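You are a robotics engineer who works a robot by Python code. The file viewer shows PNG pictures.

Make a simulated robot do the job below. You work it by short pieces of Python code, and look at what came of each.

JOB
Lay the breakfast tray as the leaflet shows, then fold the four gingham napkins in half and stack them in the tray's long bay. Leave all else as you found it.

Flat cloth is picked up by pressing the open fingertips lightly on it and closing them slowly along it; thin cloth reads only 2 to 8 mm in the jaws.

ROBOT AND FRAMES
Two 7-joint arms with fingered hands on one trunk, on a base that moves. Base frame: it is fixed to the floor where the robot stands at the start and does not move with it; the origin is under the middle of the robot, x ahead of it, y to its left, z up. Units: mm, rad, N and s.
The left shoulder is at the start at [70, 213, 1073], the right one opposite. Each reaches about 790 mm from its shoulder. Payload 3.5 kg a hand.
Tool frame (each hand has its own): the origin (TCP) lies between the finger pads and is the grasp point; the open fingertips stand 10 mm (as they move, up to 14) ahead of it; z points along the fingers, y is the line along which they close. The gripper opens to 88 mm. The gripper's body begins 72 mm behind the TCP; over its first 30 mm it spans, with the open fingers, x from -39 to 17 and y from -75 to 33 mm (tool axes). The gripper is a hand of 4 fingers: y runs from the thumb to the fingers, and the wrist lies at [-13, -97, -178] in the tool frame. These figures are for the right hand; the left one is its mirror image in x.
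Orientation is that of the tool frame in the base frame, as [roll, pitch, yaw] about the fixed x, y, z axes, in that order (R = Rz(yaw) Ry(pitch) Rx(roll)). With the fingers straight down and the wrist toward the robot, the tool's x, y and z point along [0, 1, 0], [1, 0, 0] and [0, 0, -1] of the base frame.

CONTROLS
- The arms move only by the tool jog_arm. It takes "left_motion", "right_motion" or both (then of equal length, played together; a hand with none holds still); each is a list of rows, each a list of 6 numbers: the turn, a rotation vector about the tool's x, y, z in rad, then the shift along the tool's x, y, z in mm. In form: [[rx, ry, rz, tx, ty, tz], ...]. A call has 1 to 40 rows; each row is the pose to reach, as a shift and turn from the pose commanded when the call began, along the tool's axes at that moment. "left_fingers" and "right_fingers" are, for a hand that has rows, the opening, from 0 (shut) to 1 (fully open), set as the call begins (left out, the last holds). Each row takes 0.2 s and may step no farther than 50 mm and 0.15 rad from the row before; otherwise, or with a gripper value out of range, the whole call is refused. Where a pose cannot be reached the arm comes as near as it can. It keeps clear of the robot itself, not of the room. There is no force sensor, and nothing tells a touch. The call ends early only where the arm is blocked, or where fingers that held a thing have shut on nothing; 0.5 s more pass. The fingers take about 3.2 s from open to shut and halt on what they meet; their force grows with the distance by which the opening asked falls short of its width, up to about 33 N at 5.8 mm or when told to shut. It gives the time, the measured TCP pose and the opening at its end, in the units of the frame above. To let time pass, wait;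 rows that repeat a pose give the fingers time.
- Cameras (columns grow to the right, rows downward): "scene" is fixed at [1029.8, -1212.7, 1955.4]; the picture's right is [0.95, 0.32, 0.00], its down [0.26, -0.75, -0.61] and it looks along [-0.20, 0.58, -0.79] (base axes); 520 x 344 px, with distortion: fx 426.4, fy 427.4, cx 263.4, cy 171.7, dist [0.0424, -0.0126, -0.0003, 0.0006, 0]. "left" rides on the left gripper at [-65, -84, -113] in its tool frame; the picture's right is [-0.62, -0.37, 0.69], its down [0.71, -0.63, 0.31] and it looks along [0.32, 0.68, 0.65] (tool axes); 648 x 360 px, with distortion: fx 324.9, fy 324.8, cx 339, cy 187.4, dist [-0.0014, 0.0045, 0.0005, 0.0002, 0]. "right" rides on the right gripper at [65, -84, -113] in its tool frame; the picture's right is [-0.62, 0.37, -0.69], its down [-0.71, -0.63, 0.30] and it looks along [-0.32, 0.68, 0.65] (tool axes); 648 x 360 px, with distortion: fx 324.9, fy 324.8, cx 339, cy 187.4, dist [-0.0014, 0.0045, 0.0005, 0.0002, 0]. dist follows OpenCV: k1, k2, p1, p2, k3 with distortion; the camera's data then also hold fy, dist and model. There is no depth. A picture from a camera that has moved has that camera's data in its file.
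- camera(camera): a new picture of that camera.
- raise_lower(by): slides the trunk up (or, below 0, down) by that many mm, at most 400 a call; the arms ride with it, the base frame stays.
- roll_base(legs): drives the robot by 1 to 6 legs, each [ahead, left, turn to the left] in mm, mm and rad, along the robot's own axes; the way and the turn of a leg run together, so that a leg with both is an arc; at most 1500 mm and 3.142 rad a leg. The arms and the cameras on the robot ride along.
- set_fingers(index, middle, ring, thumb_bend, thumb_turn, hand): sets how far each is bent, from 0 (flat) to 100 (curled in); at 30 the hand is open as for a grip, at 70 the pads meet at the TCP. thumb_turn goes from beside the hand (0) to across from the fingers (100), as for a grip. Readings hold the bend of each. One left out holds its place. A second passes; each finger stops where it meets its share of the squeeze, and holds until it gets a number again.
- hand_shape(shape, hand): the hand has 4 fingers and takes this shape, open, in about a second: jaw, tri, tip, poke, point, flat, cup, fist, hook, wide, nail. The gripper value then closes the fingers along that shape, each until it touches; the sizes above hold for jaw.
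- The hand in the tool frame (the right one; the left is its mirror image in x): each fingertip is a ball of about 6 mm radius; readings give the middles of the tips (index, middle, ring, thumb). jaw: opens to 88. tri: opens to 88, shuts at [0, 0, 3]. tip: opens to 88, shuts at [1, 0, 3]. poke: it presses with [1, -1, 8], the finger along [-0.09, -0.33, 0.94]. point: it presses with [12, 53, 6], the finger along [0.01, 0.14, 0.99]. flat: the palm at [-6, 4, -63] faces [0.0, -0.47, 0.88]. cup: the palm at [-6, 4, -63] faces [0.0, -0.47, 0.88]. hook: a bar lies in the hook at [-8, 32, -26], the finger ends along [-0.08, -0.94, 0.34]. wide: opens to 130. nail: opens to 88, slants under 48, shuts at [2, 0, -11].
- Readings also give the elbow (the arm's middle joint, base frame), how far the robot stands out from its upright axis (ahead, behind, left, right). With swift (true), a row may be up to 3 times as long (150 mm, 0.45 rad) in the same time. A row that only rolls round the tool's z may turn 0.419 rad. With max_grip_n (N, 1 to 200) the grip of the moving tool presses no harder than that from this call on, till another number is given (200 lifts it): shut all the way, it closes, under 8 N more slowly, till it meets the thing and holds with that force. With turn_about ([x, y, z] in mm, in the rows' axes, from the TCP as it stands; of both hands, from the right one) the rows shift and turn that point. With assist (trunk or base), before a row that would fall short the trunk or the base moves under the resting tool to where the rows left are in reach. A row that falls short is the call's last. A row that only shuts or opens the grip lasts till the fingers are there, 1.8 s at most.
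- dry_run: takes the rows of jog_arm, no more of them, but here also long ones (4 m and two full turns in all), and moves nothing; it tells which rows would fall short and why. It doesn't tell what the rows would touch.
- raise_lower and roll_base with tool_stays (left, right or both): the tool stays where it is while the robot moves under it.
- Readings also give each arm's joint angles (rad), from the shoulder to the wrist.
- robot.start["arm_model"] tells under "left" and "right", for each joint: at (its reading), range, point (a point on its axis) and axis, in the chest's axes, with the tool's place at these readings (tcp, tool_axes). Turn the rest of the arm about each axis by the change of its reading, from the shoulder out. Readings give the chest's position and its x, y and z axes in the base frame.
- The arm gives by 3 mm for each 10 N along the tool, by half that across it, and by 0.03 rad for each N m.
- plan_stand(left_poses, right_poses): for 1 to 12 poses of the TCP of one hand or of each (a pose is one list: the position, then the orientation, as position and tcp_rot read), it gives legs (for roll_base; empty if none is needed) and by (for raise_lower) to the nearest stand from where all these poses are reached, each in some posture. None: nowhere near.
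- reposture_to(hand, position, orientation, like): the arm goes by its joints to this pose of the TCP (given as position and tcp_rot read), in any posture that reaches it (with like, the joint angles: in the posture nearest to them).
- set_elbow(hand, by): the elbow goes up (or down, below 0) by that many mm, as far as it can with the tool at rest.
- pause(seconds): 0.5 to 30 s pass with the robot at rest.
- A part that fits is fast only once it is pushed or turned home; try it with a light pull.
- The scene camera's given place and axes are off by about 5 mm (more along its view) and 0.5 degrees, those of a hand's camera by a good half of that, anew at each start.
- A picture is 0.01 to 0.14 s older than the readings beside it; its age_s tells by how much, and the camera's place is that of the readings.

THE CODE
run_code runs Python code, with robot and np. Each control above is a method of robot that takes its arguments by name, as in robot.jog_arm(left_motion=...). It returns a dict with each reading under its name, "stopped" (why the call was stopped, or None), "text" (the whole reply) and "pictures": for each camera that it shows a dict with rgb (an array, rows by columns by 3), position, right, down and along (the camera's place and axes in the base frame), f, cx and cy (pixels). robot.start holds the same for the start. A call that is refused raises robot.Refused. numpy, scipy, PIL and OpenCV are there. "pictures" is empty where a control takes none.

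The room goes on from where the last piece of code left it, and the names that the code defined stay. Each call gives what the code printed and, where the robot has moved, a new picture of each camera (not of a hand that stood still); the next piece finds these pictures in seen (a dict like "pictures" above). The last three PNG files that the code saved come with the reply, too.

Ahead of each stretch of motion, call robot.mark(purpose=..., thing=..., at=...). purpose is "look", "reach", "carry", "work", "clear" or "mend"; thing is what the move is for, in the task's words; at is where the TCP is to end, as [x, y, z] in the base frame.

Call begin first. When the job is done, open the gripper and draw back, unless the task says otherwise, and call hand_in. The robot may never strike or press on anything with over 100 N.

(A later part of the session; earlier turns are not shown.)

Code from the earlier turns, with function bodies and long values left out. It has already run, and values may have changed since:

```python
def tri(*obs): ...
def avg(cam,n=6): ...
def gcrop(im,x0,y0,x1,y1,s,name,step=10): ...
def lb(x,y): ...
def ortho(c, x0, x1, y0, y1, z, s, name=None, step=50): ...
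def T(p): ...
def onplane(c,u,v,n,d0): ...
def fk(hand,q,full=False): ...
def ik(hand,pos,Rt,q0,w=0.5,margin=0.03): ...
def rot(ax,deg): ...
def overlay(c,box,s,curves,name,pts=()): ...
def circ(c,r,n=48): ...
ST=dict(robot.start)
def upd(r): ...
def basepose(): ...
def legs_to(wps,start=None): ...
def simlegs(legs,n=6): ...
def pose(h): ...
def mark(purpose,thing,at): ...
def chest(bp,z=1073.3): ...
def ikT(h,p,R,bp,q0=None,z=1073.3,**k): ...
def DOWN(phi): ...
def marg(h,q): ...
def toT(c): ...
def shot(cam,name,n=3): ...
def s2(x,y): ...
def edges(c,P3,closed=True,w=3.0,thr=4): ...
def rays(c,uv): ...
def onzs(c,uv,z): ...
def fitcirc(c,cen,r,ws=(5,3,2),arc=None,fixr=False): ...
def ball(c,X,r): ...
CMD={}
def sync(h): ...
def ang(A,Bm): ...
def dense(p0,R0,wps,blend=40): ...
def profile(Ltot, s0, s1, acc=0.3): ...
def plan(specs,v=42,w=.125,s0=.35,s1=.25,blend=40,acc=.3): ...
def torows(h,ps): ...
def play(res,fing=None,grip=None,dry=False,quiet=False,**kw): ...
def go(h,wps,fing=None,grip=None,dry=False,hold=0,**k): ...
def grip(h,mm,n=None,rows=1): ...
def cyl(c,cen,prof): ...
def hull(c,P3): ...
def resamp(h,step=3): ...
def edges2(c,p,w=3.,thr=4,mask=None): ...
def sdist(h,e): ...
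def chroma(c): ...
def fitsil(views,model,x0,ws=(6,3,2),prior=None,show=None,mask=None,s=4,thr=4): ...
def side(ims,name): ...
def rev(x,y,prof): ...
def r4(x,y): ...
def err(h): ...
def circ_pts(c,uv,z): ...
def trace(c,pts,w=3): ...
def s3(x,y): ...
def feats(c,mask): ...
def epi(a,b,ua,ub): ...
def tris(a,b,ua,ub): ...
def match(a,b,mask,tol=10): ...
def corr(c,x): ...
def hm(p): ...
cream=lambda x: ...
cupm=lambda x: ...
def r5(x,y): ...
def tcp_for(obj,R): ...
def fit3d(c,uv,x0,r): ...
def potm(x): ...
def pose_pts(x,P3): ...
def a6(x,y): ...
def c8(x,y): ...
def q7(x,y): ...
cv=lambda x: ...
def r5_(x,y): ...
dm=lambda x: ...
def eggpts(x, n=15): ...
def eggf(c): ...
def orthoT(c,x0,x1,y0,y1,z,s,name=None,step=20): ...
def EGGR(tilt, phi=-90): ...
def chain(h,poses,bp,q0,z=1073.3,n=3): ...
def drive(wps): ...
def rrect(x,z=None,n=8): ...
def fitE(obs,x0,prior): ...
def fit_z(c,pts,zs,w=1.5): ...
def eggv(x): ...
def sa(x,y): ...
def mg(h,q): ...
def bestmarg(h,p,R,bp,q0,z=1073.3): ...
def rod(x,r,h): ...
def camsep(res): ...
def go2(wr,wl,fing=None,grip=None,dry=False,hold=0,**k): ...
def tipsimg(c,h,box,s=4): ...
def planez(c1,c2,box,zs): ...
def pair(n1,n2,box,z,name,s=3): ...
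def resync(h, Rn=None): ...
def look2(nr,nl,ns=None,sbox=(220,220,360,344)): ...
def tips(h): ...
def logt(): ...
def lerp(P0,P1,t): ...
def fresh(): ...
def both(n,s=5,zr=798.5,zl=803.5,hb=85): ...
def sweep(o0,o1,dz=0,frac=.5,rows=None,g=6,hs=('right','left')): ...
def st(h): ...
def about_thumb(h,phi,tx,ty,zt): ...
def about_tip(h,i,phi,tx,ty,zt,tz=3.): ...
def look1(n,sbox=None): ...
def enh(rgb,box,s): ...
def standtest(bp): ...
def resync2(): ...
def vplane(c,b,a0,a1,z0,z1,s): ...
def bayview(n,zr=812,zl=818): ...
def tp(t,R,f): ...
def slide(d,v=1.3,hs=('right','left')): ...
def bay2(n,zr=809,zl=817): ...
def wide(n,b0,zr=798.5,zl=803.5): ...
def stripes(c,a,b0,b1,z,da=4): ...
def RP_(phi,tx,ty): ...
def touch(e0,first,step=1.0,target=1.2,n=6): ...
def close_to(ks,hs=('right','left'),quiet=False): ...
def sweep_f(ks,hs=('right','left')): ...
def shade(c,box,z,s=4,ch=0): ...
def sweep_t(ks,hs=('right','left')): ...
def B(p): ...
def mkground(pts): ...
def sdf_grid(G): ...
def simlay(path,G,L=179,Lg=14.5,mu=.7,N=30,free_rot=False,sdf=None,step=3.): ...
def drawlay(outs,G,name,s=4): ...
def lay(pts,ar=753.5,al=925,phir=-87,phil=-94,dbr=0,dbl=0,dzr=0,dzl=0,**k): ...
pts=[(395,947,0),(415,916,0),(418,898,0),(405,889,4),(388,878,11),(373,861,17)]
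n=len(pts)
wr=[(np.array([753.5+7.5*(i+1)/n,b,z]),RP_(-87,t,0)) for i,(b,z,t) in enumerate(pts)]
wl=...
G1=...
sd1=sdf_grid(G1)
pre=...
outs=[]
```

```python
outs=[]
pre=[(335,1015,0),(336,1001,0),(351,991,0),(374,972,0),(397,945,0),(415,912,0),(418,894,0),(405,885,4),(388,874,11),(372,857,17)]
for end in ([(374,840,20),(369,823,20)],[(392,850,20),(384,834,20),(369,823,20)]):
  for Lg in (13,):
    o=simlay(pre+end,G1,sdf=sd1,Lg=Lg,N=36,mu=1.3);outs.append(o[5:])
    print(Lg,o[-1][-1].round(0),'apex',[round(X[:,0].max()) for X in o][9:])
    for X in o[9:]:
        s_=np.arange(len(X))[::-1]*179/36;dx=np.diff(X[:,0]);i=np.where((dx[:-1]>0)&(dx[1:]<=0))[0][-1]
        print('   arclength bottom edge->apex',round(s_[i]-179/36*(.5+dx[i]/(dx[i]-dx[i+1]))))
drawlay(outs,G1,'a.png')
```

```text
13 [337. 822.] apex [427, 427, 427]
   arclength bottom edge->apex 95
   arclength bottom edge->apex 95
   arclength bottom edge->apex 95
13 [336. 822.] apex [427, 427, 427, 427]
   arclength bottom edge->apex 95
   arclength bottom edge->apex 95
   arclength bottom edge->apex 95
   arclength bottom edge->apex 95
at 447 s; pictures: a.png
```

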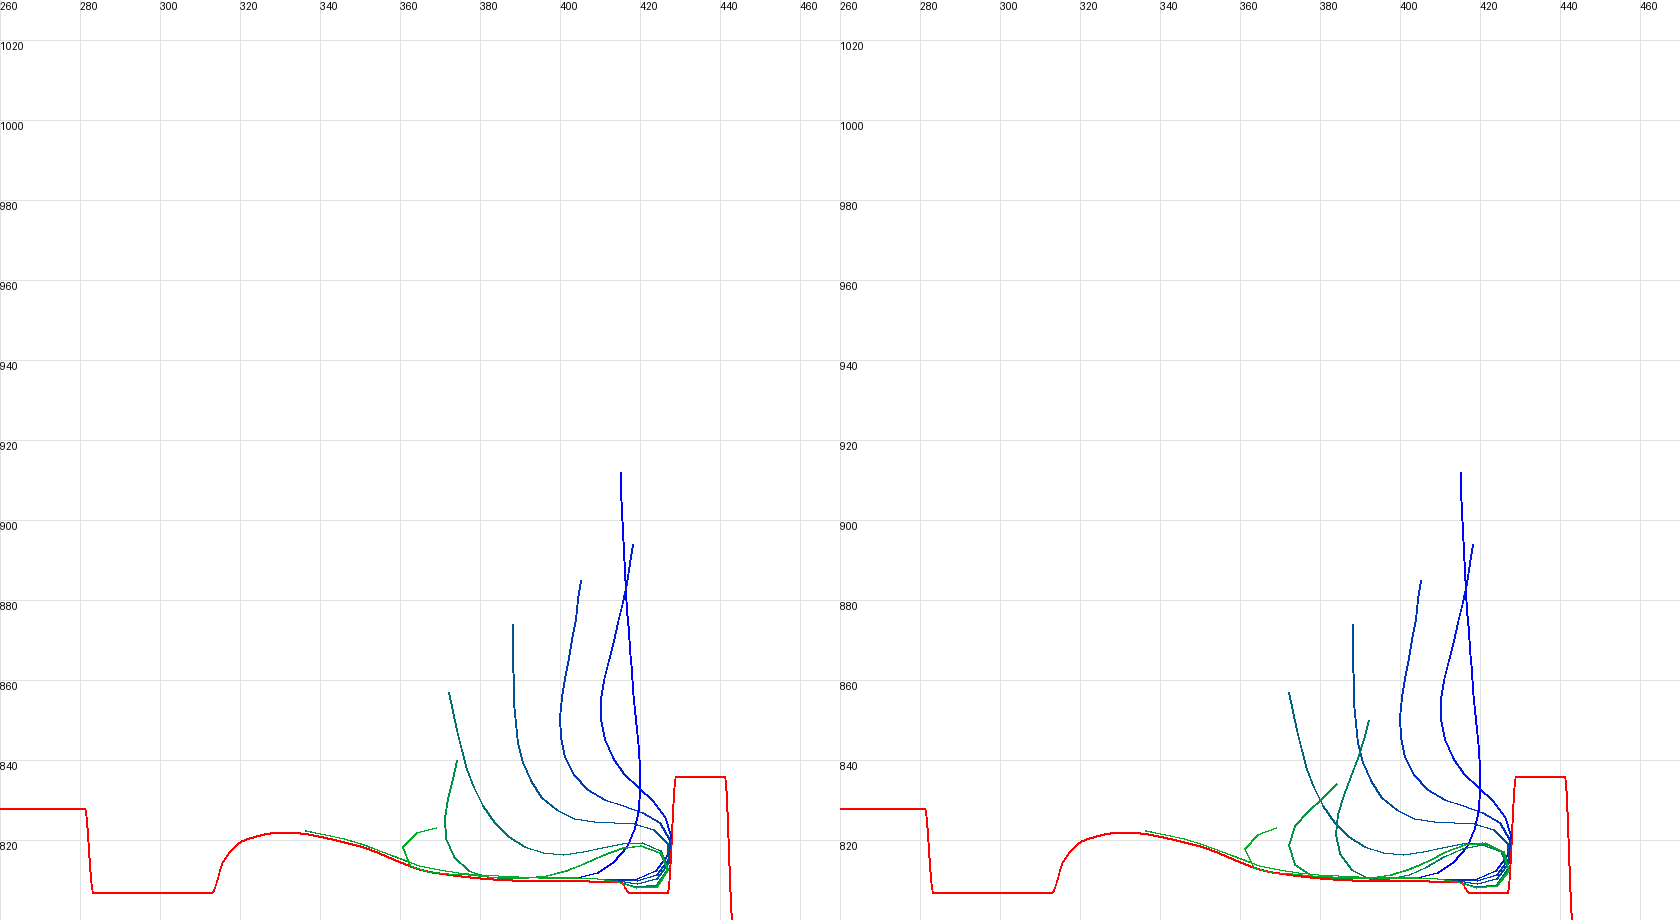

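```python
wr=[(np.array([762,385,853]),RP_(-87,19,0)),(np.array([763,382,842]),RP_(-87,20,0))]
wl=[(np.array([933.5,383,852]),RP_(-94,19,0)),(np.array([934,377,842]),RP_(-94,20,0))]
go2(wr,wl,v=6,blend=6)
bay2(136,820,826);look1(136)
```

```text
right t=448.3 at [764.3 381.8 840.8] err [ 1.3 -0.2 -1.2] rot err mrad [-5.4 -1.3  5.1] open 0.0
left t=448.3 at [935.  378.2 841. ] err [ 1.   1.2 -1. ] rot err mrad [ 0.4 -2.  -3.8] open 0.0
at 448 s; pictures: scene, right, left, b.png, a.png
```

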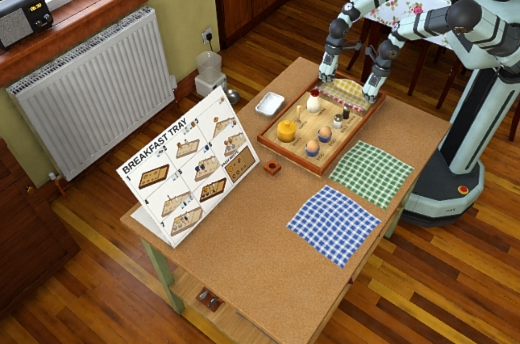

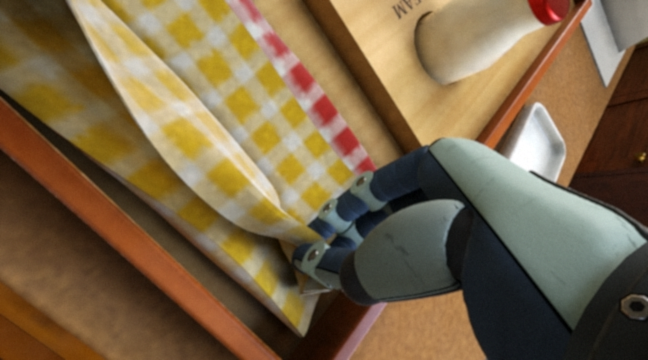

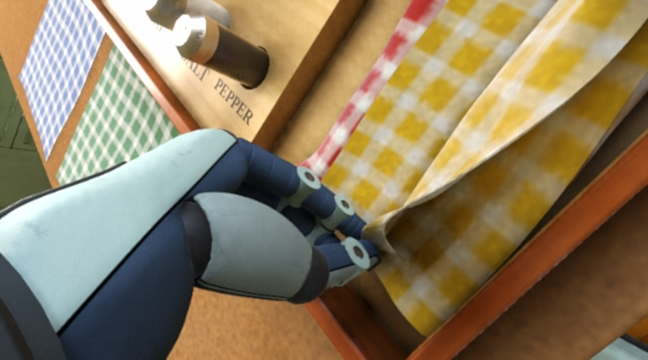

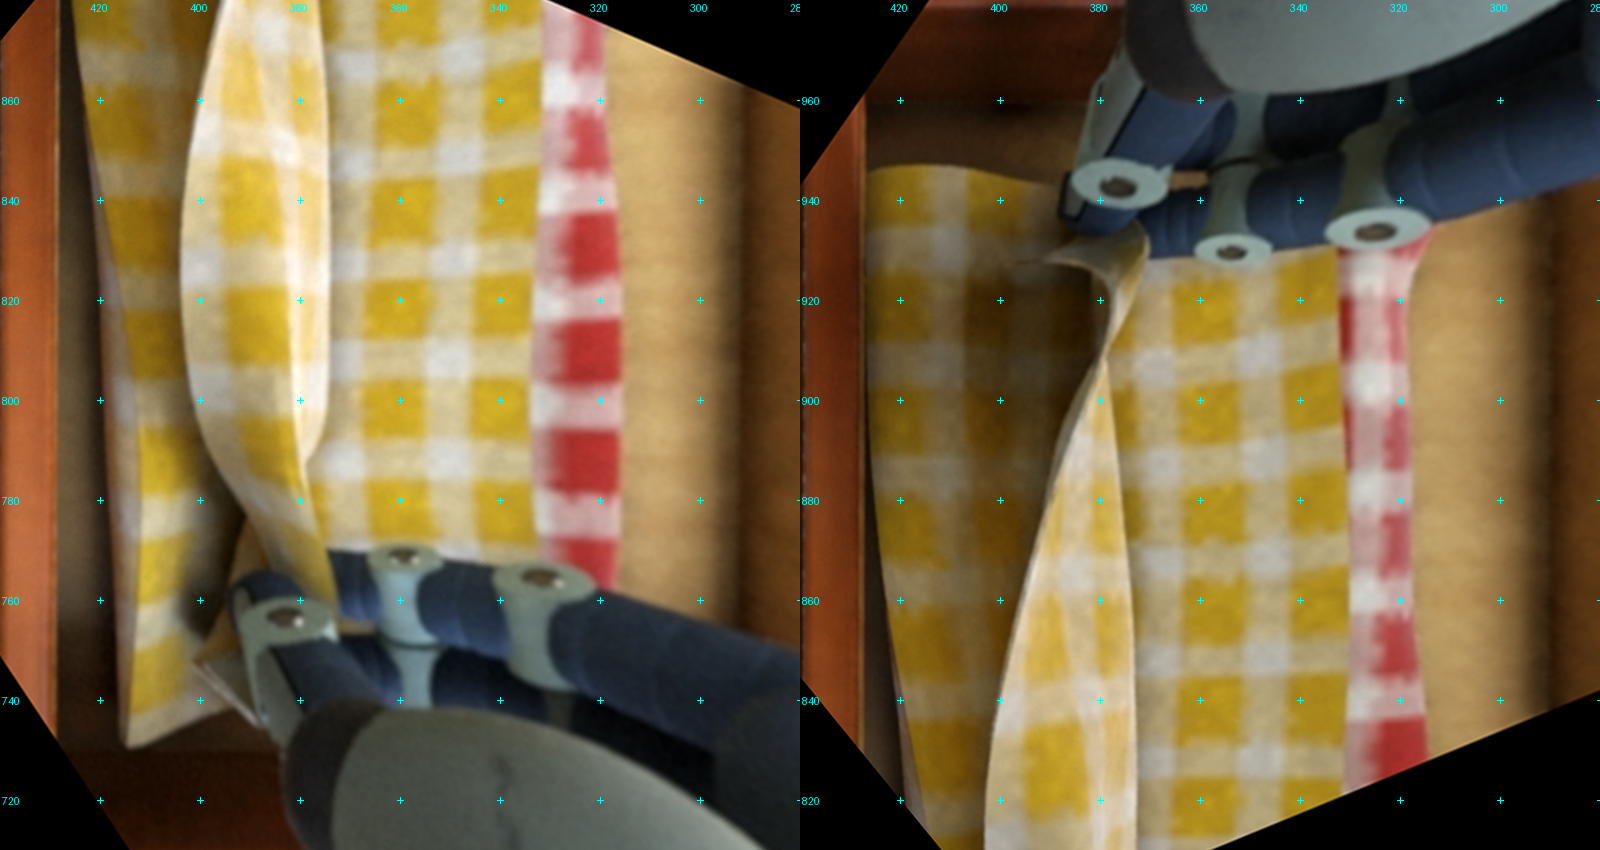

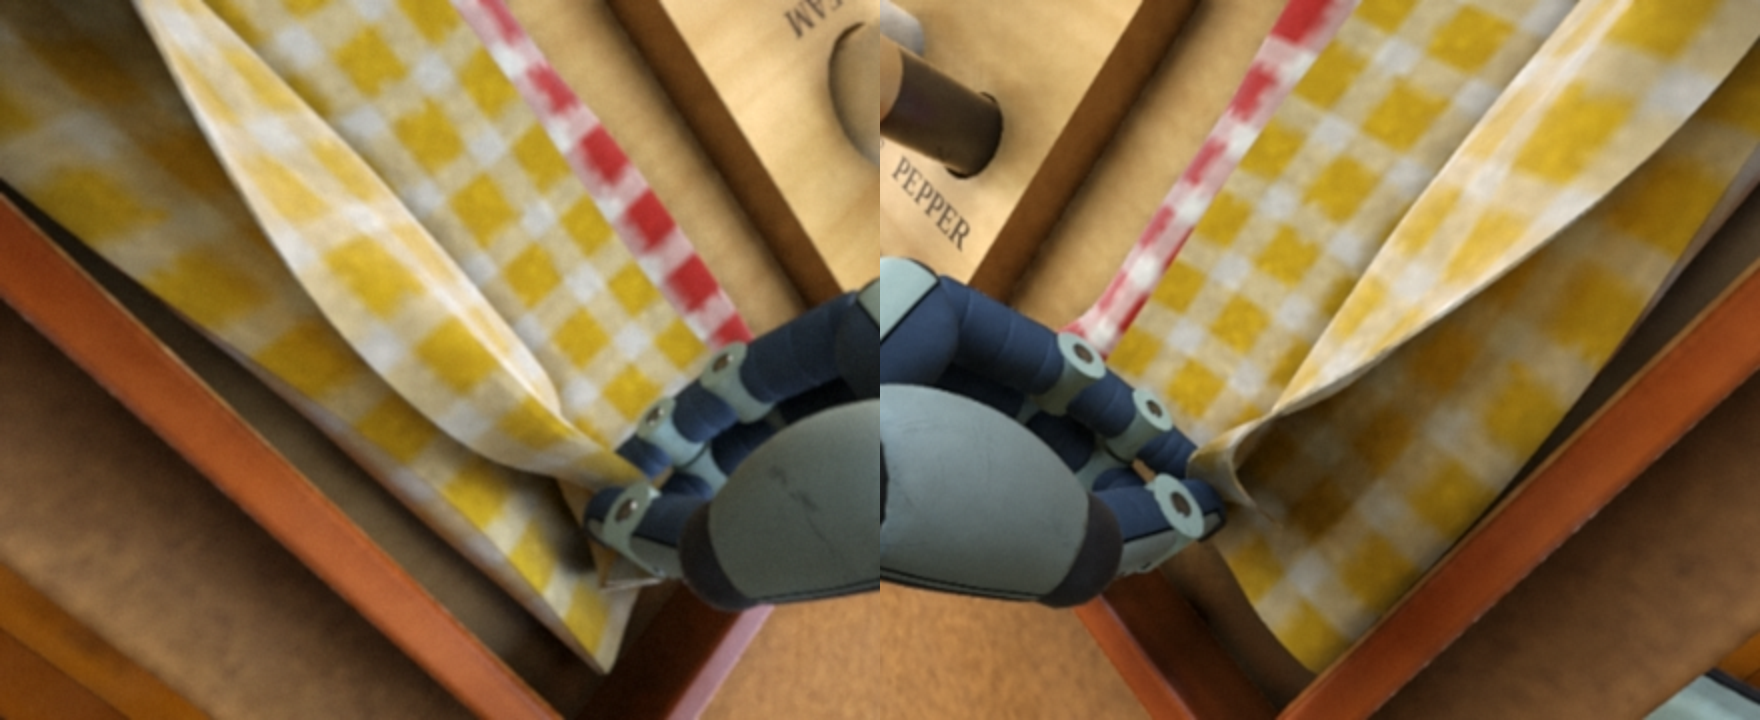

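```python
wr=[(np.array([763,368,840]),RP_(-87,20,0)),(np.array([763.5,357,834]),RP_(-87,20,0))]
wl=[(np.array([933,366,839]),RP_(-94,20,0)),(np.array([933,357,834]),RP_(-94,20,0))]
go2(wr,wl,v=6,blend=6)
bay2(137,820,826);look1(137)
```

```text
right t=450.7 at [764.8 357.8 833.1] err [ 1.3  0.8 -0.9] rot err mrad [1.4 3.1 3.1] open 0.0
left t=450.7 at [934.3 358.  833.1] err [ 1.3  1.  -0.9] rot err mrad [ 0.4 -2.  -3.8] open 0.0
at 451 s; pictures: scene, right, left, b.png, a.png
```

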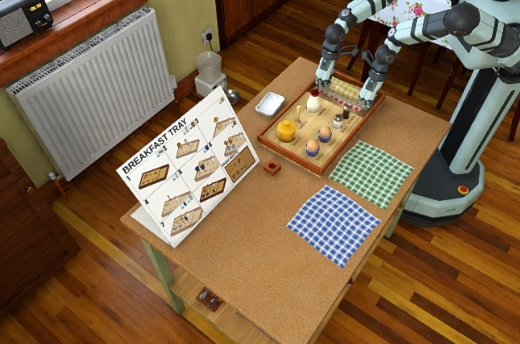

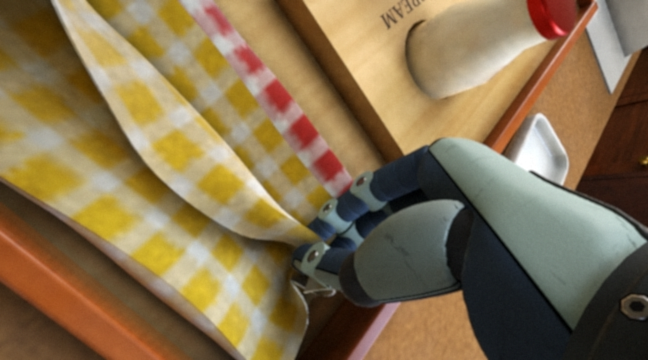

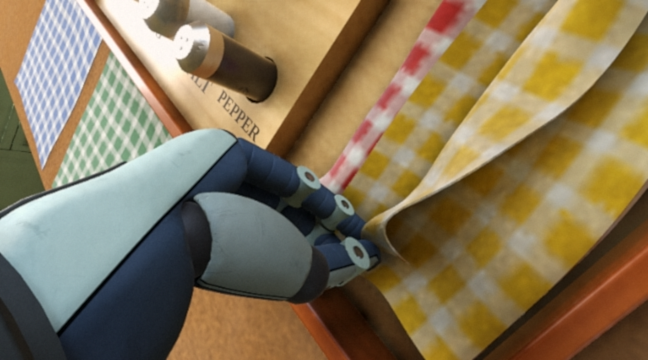

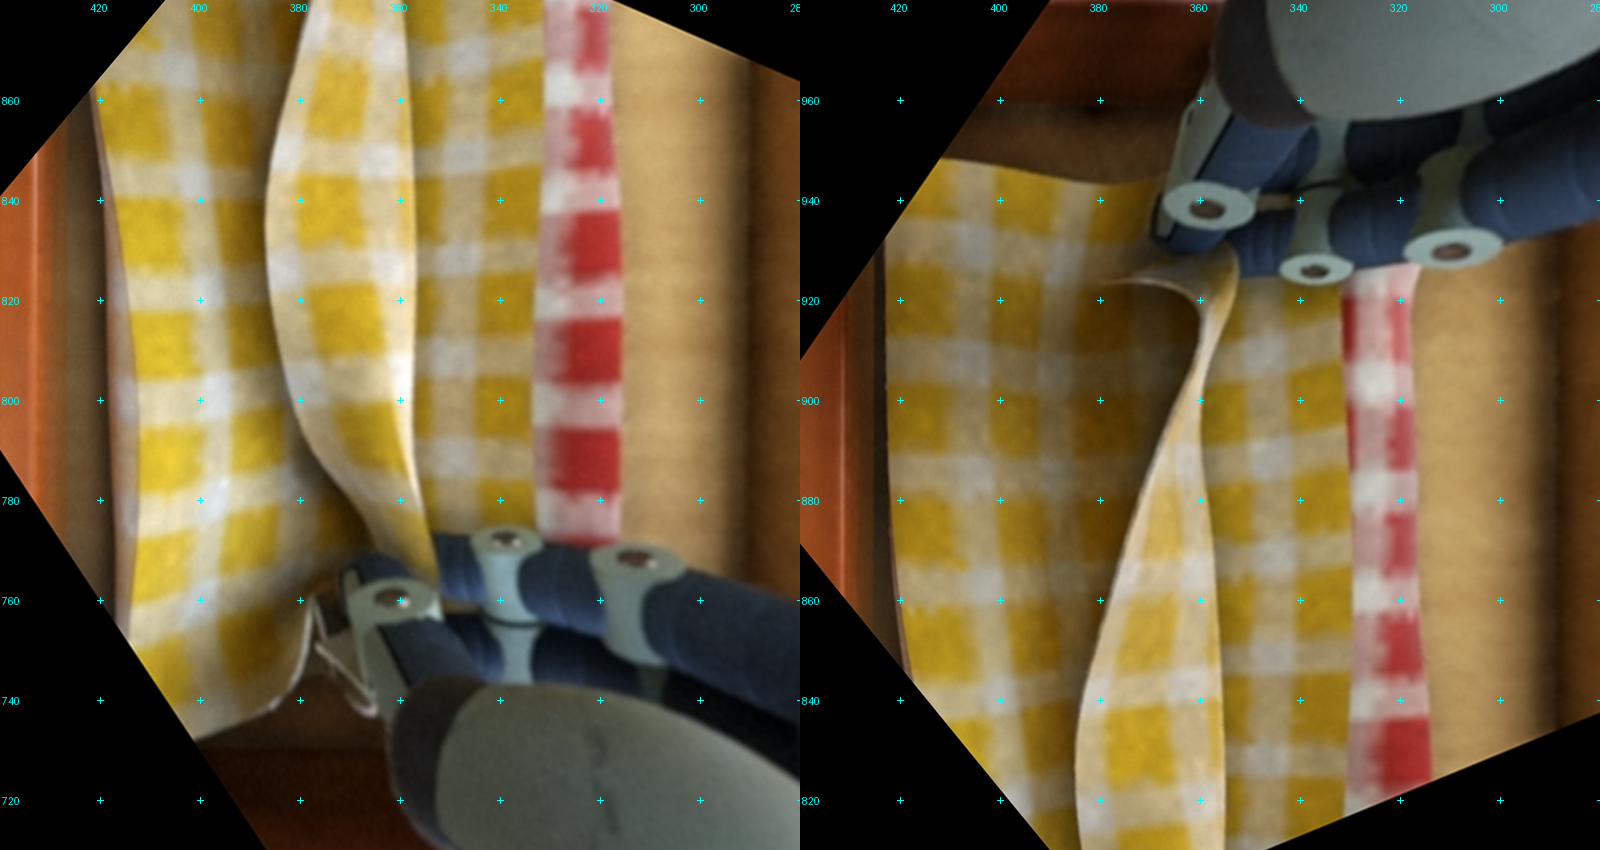

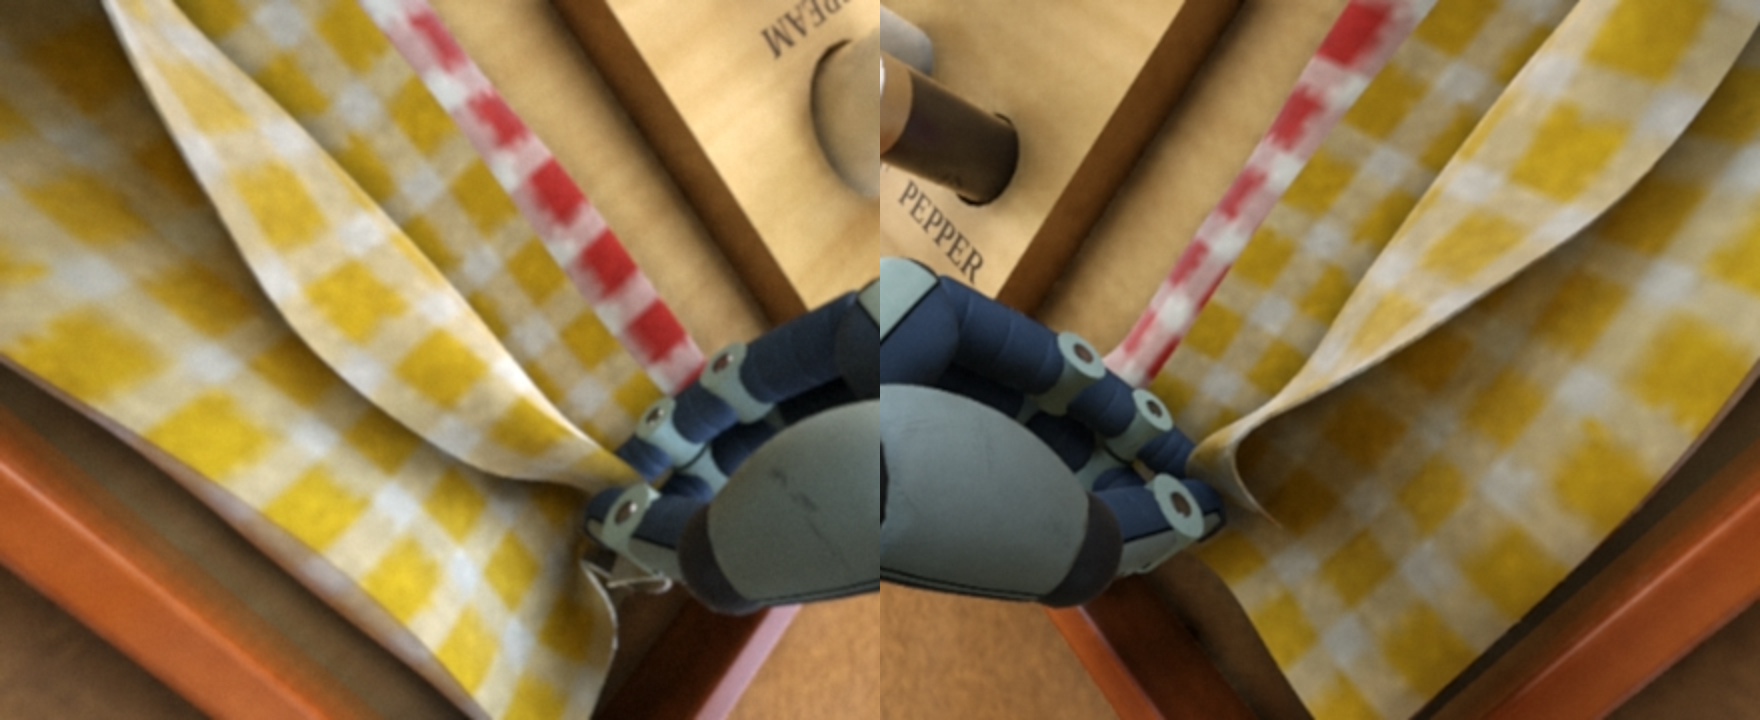

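```python
mark('clear','yellow napkin',[763,372,900])
play({h:[CMD[h]] for h in ('right','left')},fing=22,grip=30)
wr=[(np.array([763.5,350,856]),RP_(-87,17,0)),(np.array([763.5,352,882]),RP_(-85,14,0)),(np.array([763.5,372,900]),RP_(-84,12,0))]
wl=[(np.array([933,350,856]),RP_(-94,17,0)),(np.array([933,352,882]),RP_(-95,14,0)),(np.array([933,372,900]),RP_(-96,12,0))]
go2(wr,wl,v=12,blend=10)
bay2(138,820,826);look1(138,(290,50,400,130))
```

```text
right t=451.7 at [764.7 357.7 833. ] err [ 1.2  0.7 -1. ] rot err mrad [1.4 3.1 3.1] open 22.1
left t=451.7 at [934.3 358.  833.1] err [ 1.3  1.  -0.9] rot err mrad [ 0.4 -2.  -3.8] open 23.5
right t=454.1 at [764.2 372.7 899.4] err [ 0.7  0.7 -0.6] rot err mrad [1.8 3.2 2.7] open 22.1
left t=454.1 at [934.  373.  899.2] err [ 1.   1.  -0.8] rot err mrad [ 6.9 -2.7  1.2] open 23.4
at 454 s; pictures: scene, right, left, b.png, a.png, d.png
```

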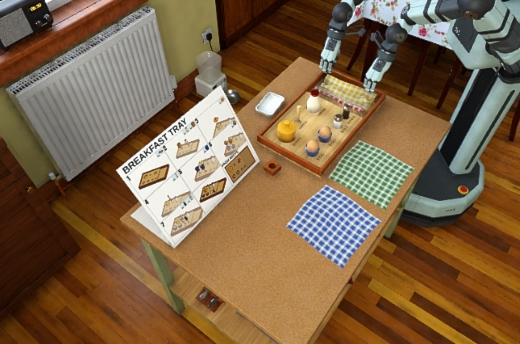

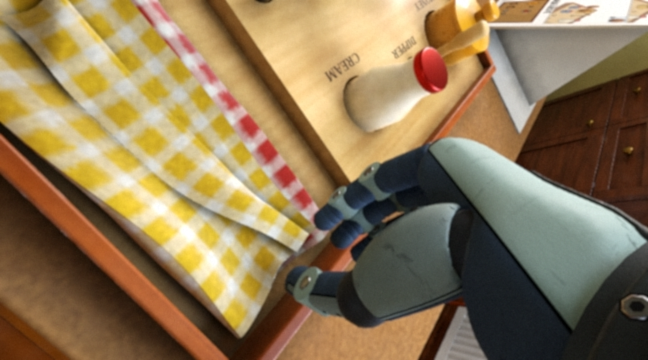

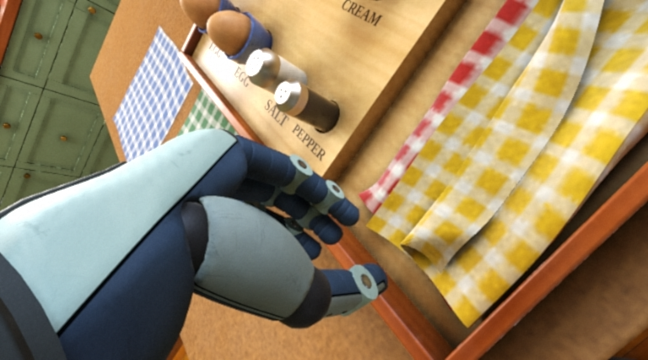

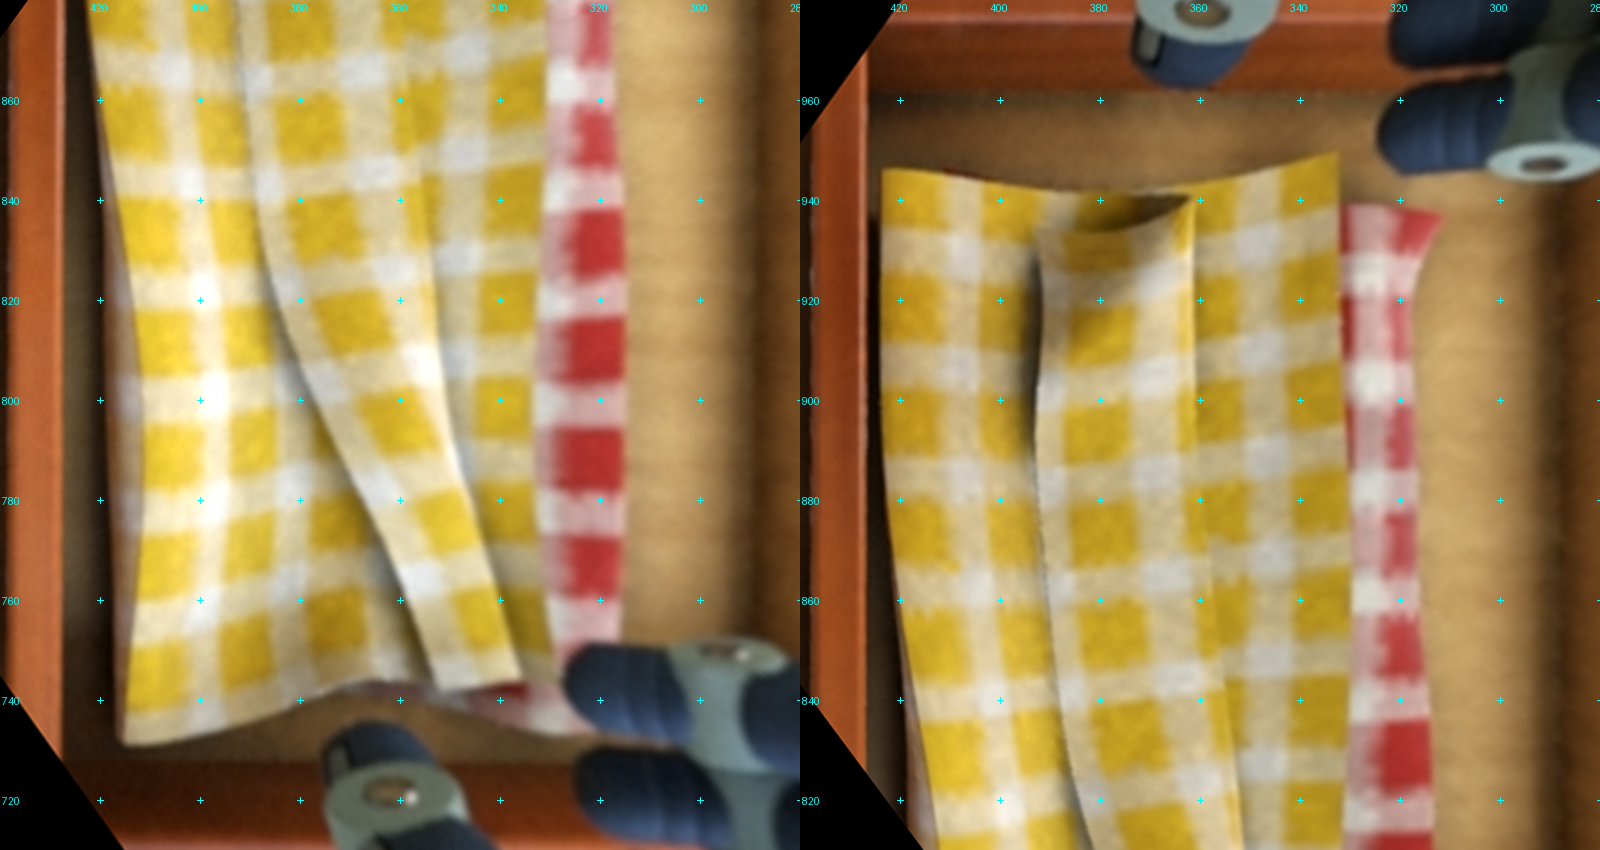

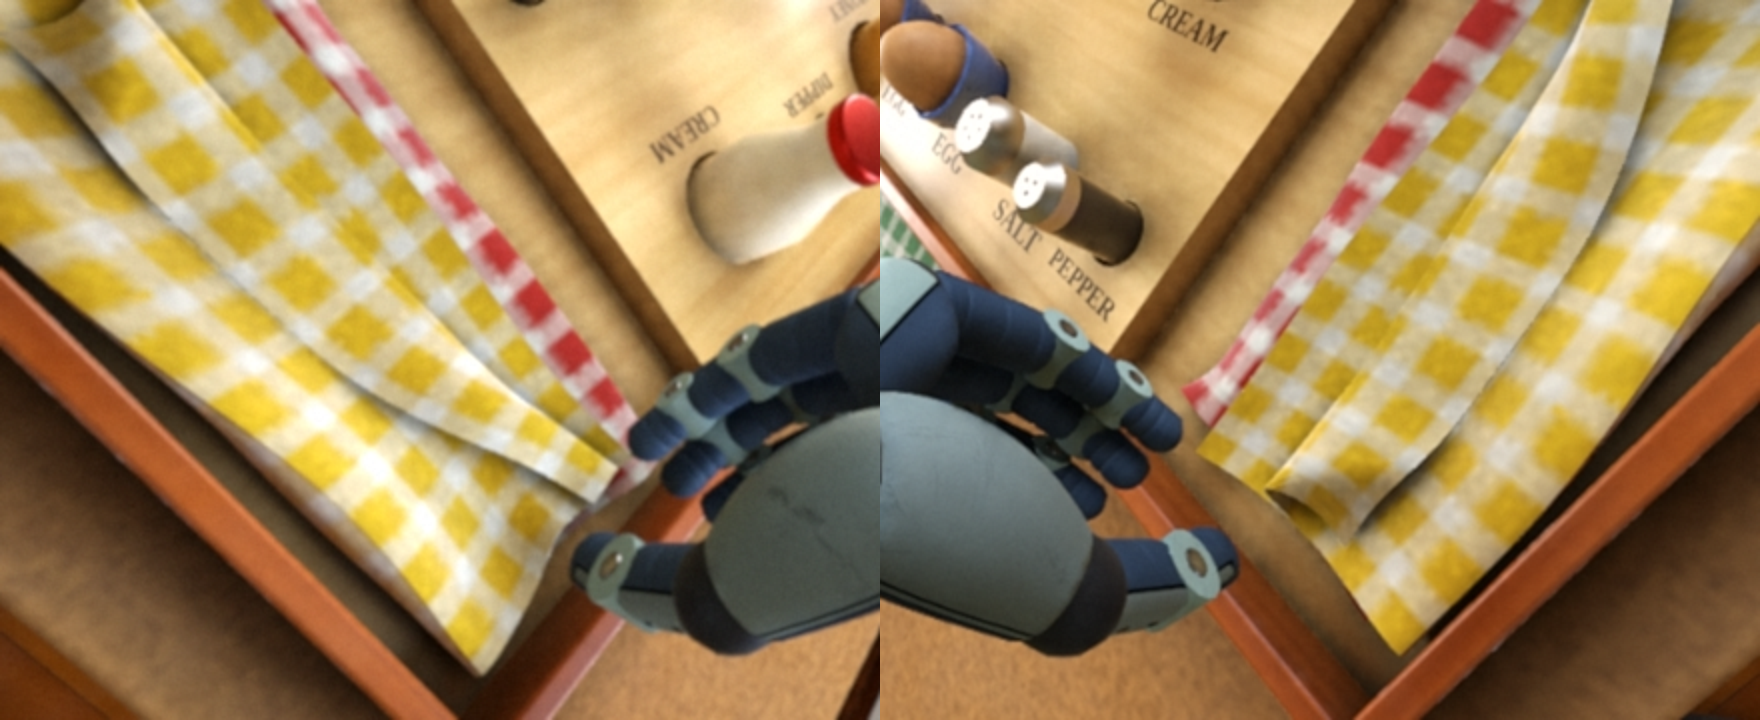

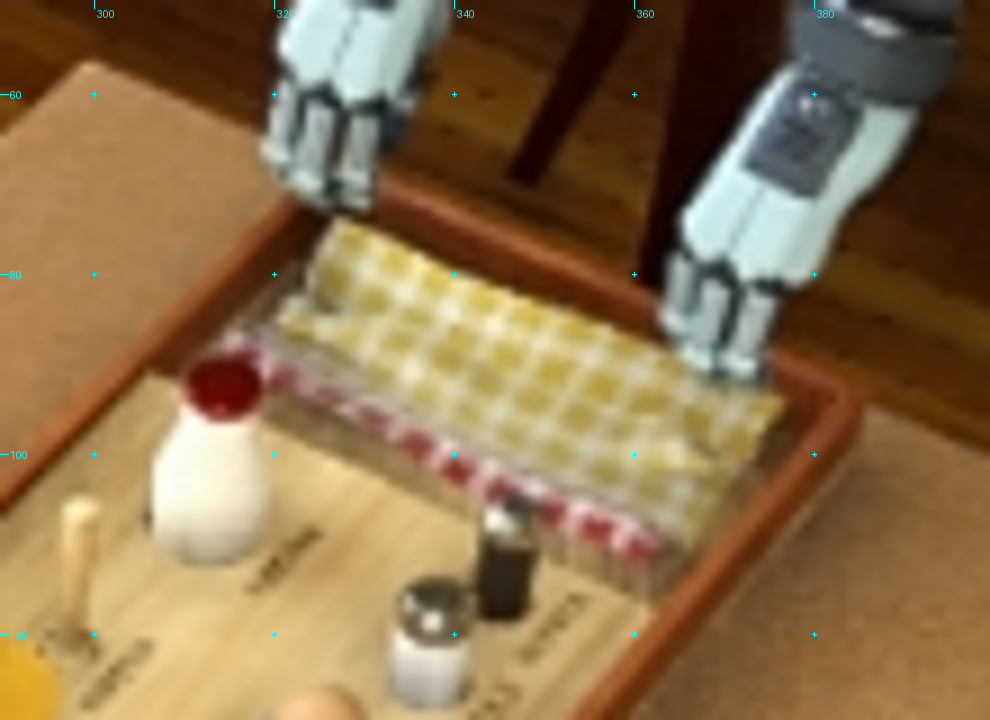

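```python
def tipP(h,tip,R):  # TCP so that the middle fingertip's centre is at tip
    t=np.array([-9 if h=='right' else 9,6,3.]);return (np.array(tip,float)-R@t,R)
for s_ in (1,-1):
    Rr=RP_(-72,18,7*s_);Rl=RP_(-98,18,-7*s_)
    pr=tipP('right',[792,388,830],Rr);pl=tipP('left',[920,402,832],Rl)
    print(s_,camsep({'right':[pr],'left':[pl]}))
    for h,(p,R) in (('right',pr),('left',pl)):
        sg=1 if h=='right' else -1
        print(h,p,[ (p+R@np.array([sg*x,y,z])).round(0).tolist() for x,y,z in ((5,6,3),(-9,6,3),(-23,6,0),(0,-7,3))],bestmarg(h,p,R,basepose(),np.array(ST[h+'_joint angles']))[0])
```

```text
1 34.56983407858631
right [798.8 394.9 835.7] [[805.0, 392.0, 832.0], [792.0, 388.0, 830.0], [779.0, 383.0, 831.0], [797.0, 402.0, 835.0]] 0.4
left [912.1 407.6 837.7] [[906.0, 403.0, 834.0], [920.0, 402.0, 832.0], [934.0, 400.0, 833.0], [913.0, 415.0, 837.0]] 0.4
-1 18.512745948871583
right [799.3 395.7 833.6] [[805.0, 393.0, 828.0], [792.0, 388.0, 830.0], [780.0, 382.0, 834.0], [797.0, 403.0, 833.0]] 0.5
left [911.5 408.4 835.6] [[906.0, 404.0, 830.0], [920.0, 402.0, 832.0], [933.0, 399.0, 836.0], [913.0, 416.0, 835.0]] 0.3
at 454 s; pictures: none, as the robot has not moved
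```

```python
Rr=RP_(-72,18,7);Rl=RP_(-98,18,-7)
mark('mend','yellow napkin (turn out the hem)',[794,368,832])
wr=[tipP('right',[785,390,850],Rr),tipP('right',[786,389,831],Rr)]
wl=[tipP('left',[926,404,850],Rl),tipP('left',[925,403,833],Rl)]
go2(wr,wl,v=12,blend=8,fing=2,grip=12)
print(tips('right'),tips('left'))
wr=[tipP('right',[786,378,827],Rr),tipP('right',[786,364,827],Rr)]
wl=[tipP('left',[925,391,828],Rl),tipP('left',[925,376,826],Rl)]
go2(wr,wl,v=4,blend=4)
bay2(139,820,826);look1(139)
```

```text
right t=456.3 at [793.9 396.4 836.2] err [ 1.1  0.5 -0.5] rot err mrad [-2.6  2.6 -4. ] open 1.8
left t=456.3 at [918.5 409.5 837.7] err [ 1.3  0.9 -1. ] rot err mrad [ 4.9 -2.7 -0.5] open 2.1
[[800.6 392.8 831.8]
 [787.3 388.4 829.4]
 [774.3 384.7 830.4]
 [792.2 404.5 836.6]] [[912.7 405.1 832.7]
 [925.9 403.4 831.9]
 [940.5 400.8 832.6]
 [919.3 417.4 839. ]]
right t=458.7 at [793.4 371.5 832.1] err [ 0.6  0.6 -0.6] rot err mrad [-2.6  2.6  5. ] open 1.8
left t=458.7 at [918.3 383.1 830.3] err [ 1.2  1.5 -1.4] rot err mrad [ 4.8 -3.7 -1.5] open 2.1
at 459 s; pictures: scene, right, left, b.png, a.png
```

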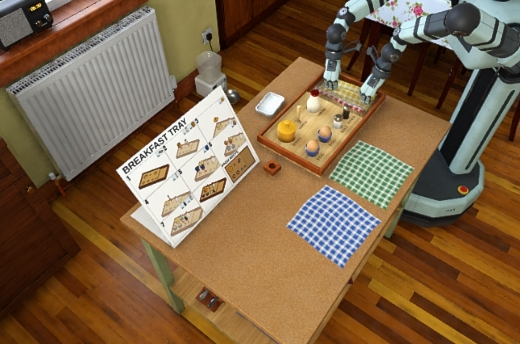

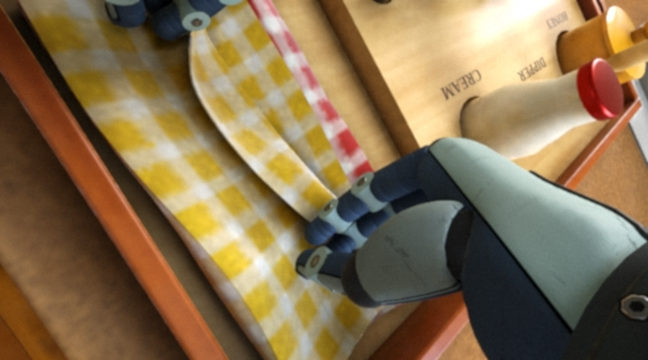

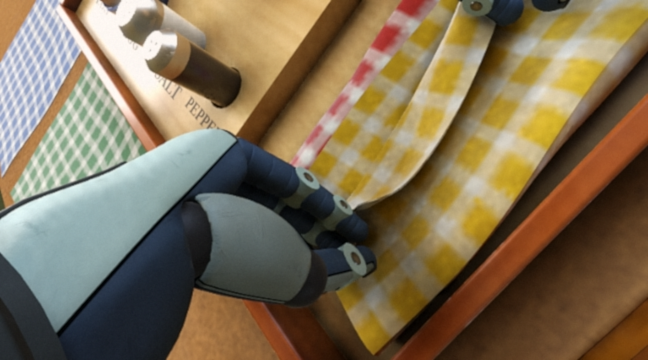

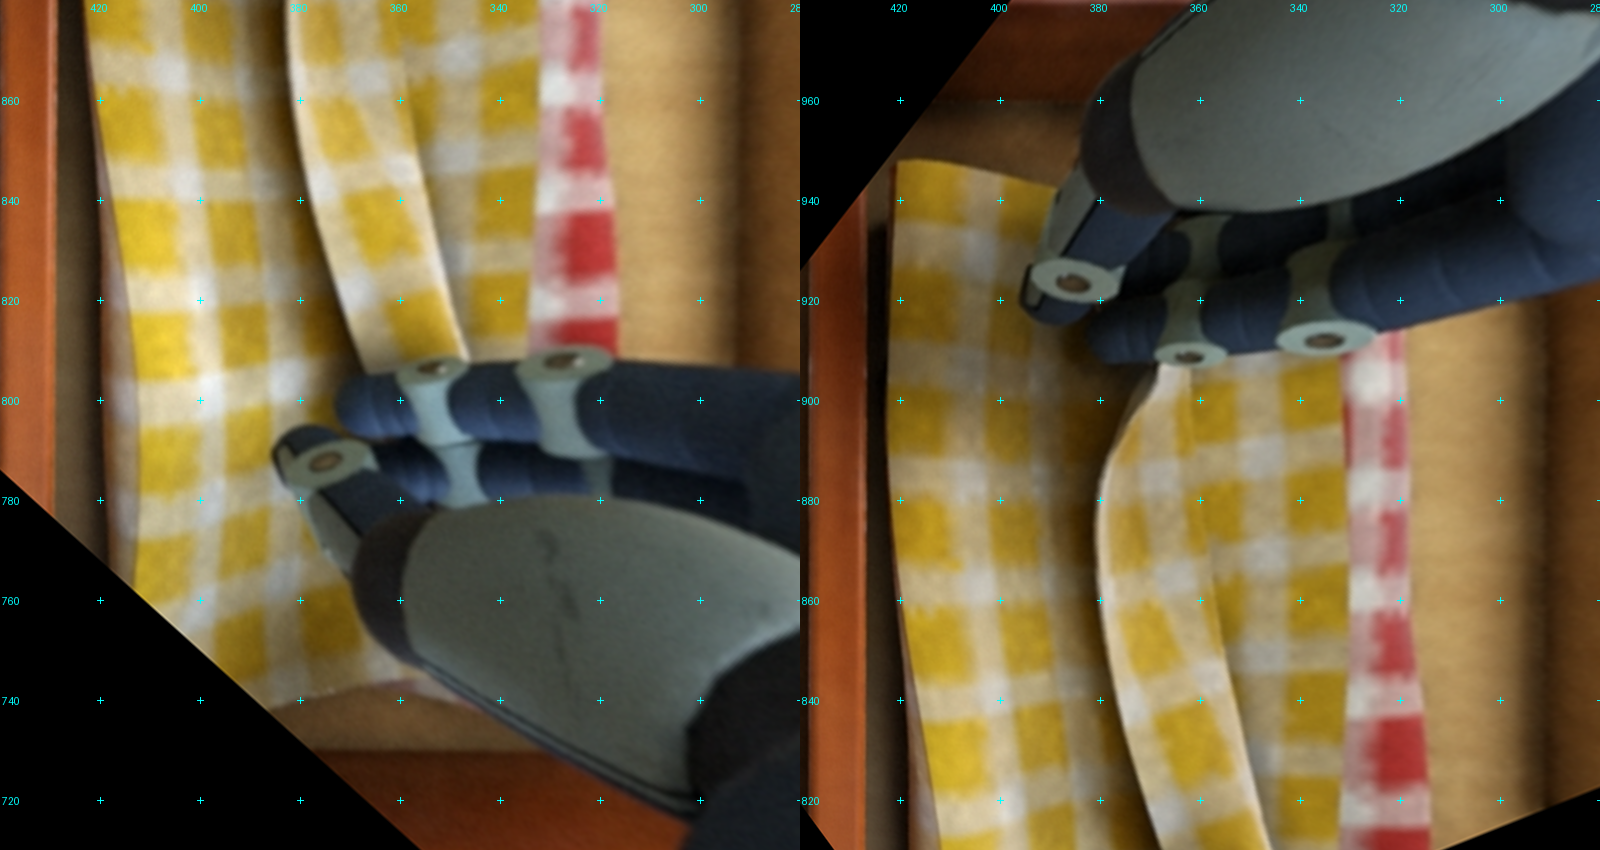

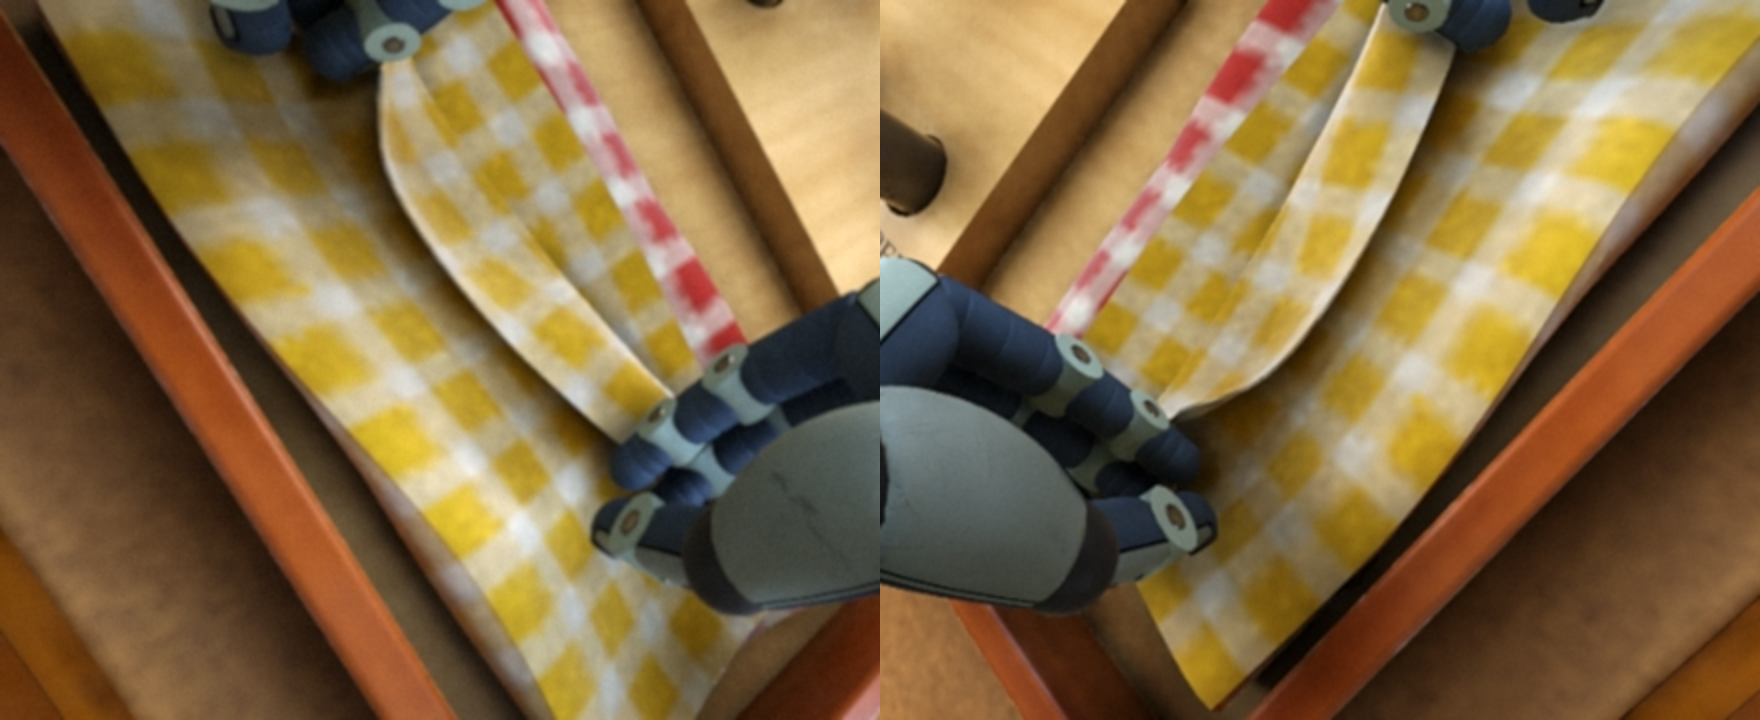

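```python
wr=[tipP('right',[786,351,831],Rr),tipP('right',[786,339,835],Rr),tipP('right',[786,333,842],Rr)]
wl=[tipP('left',[925,359,829],Rl),tipP('left',[925,344,834],Rl),tipP('left',[925,335,842],Rl)]
go2(wr,wl,v=4.5,blend=4,s1=.6)
wr=[tipP('right',[780,338,862],Rr),(np.array([768,372,895]),RP_(-82,14,3))]
wl=[tipP('left',[928,340,862],Rl),(np.array([928,372,895]),RP_(-97,14,-3))]
go2(wr,wl,v=14,blend=10)
bay2(140,820,826);look1(140,(290,50,400,130))
```

```text
right t=461.6 at [793.7 340.  847. ] err [ 0.9  0.1 -0.7] rot err mrad [-0.7  3.1  4.2] open 1.8
left t=461.6 at [918.6 341.3 846.8] err [ 1.4  0.7 -0.9] rot err mrad [ 4.8 -3.7 -1.5] open 2.1
right t=463.4 at [769.2 372.9 894.4] err [ 1.2  0.9 -0.6] rot err mrad [ 0.1 -1.2  4.5] open 1.8
left t=463.4 at [929.2 373.1 894.2] err [ 1.2  1.1 -0.8] rot err mrad [ 4.2 -6.3 -4.3] open 2.1
at 463 s; pictures: scene, right, left, b.png, a.png, d.png
```

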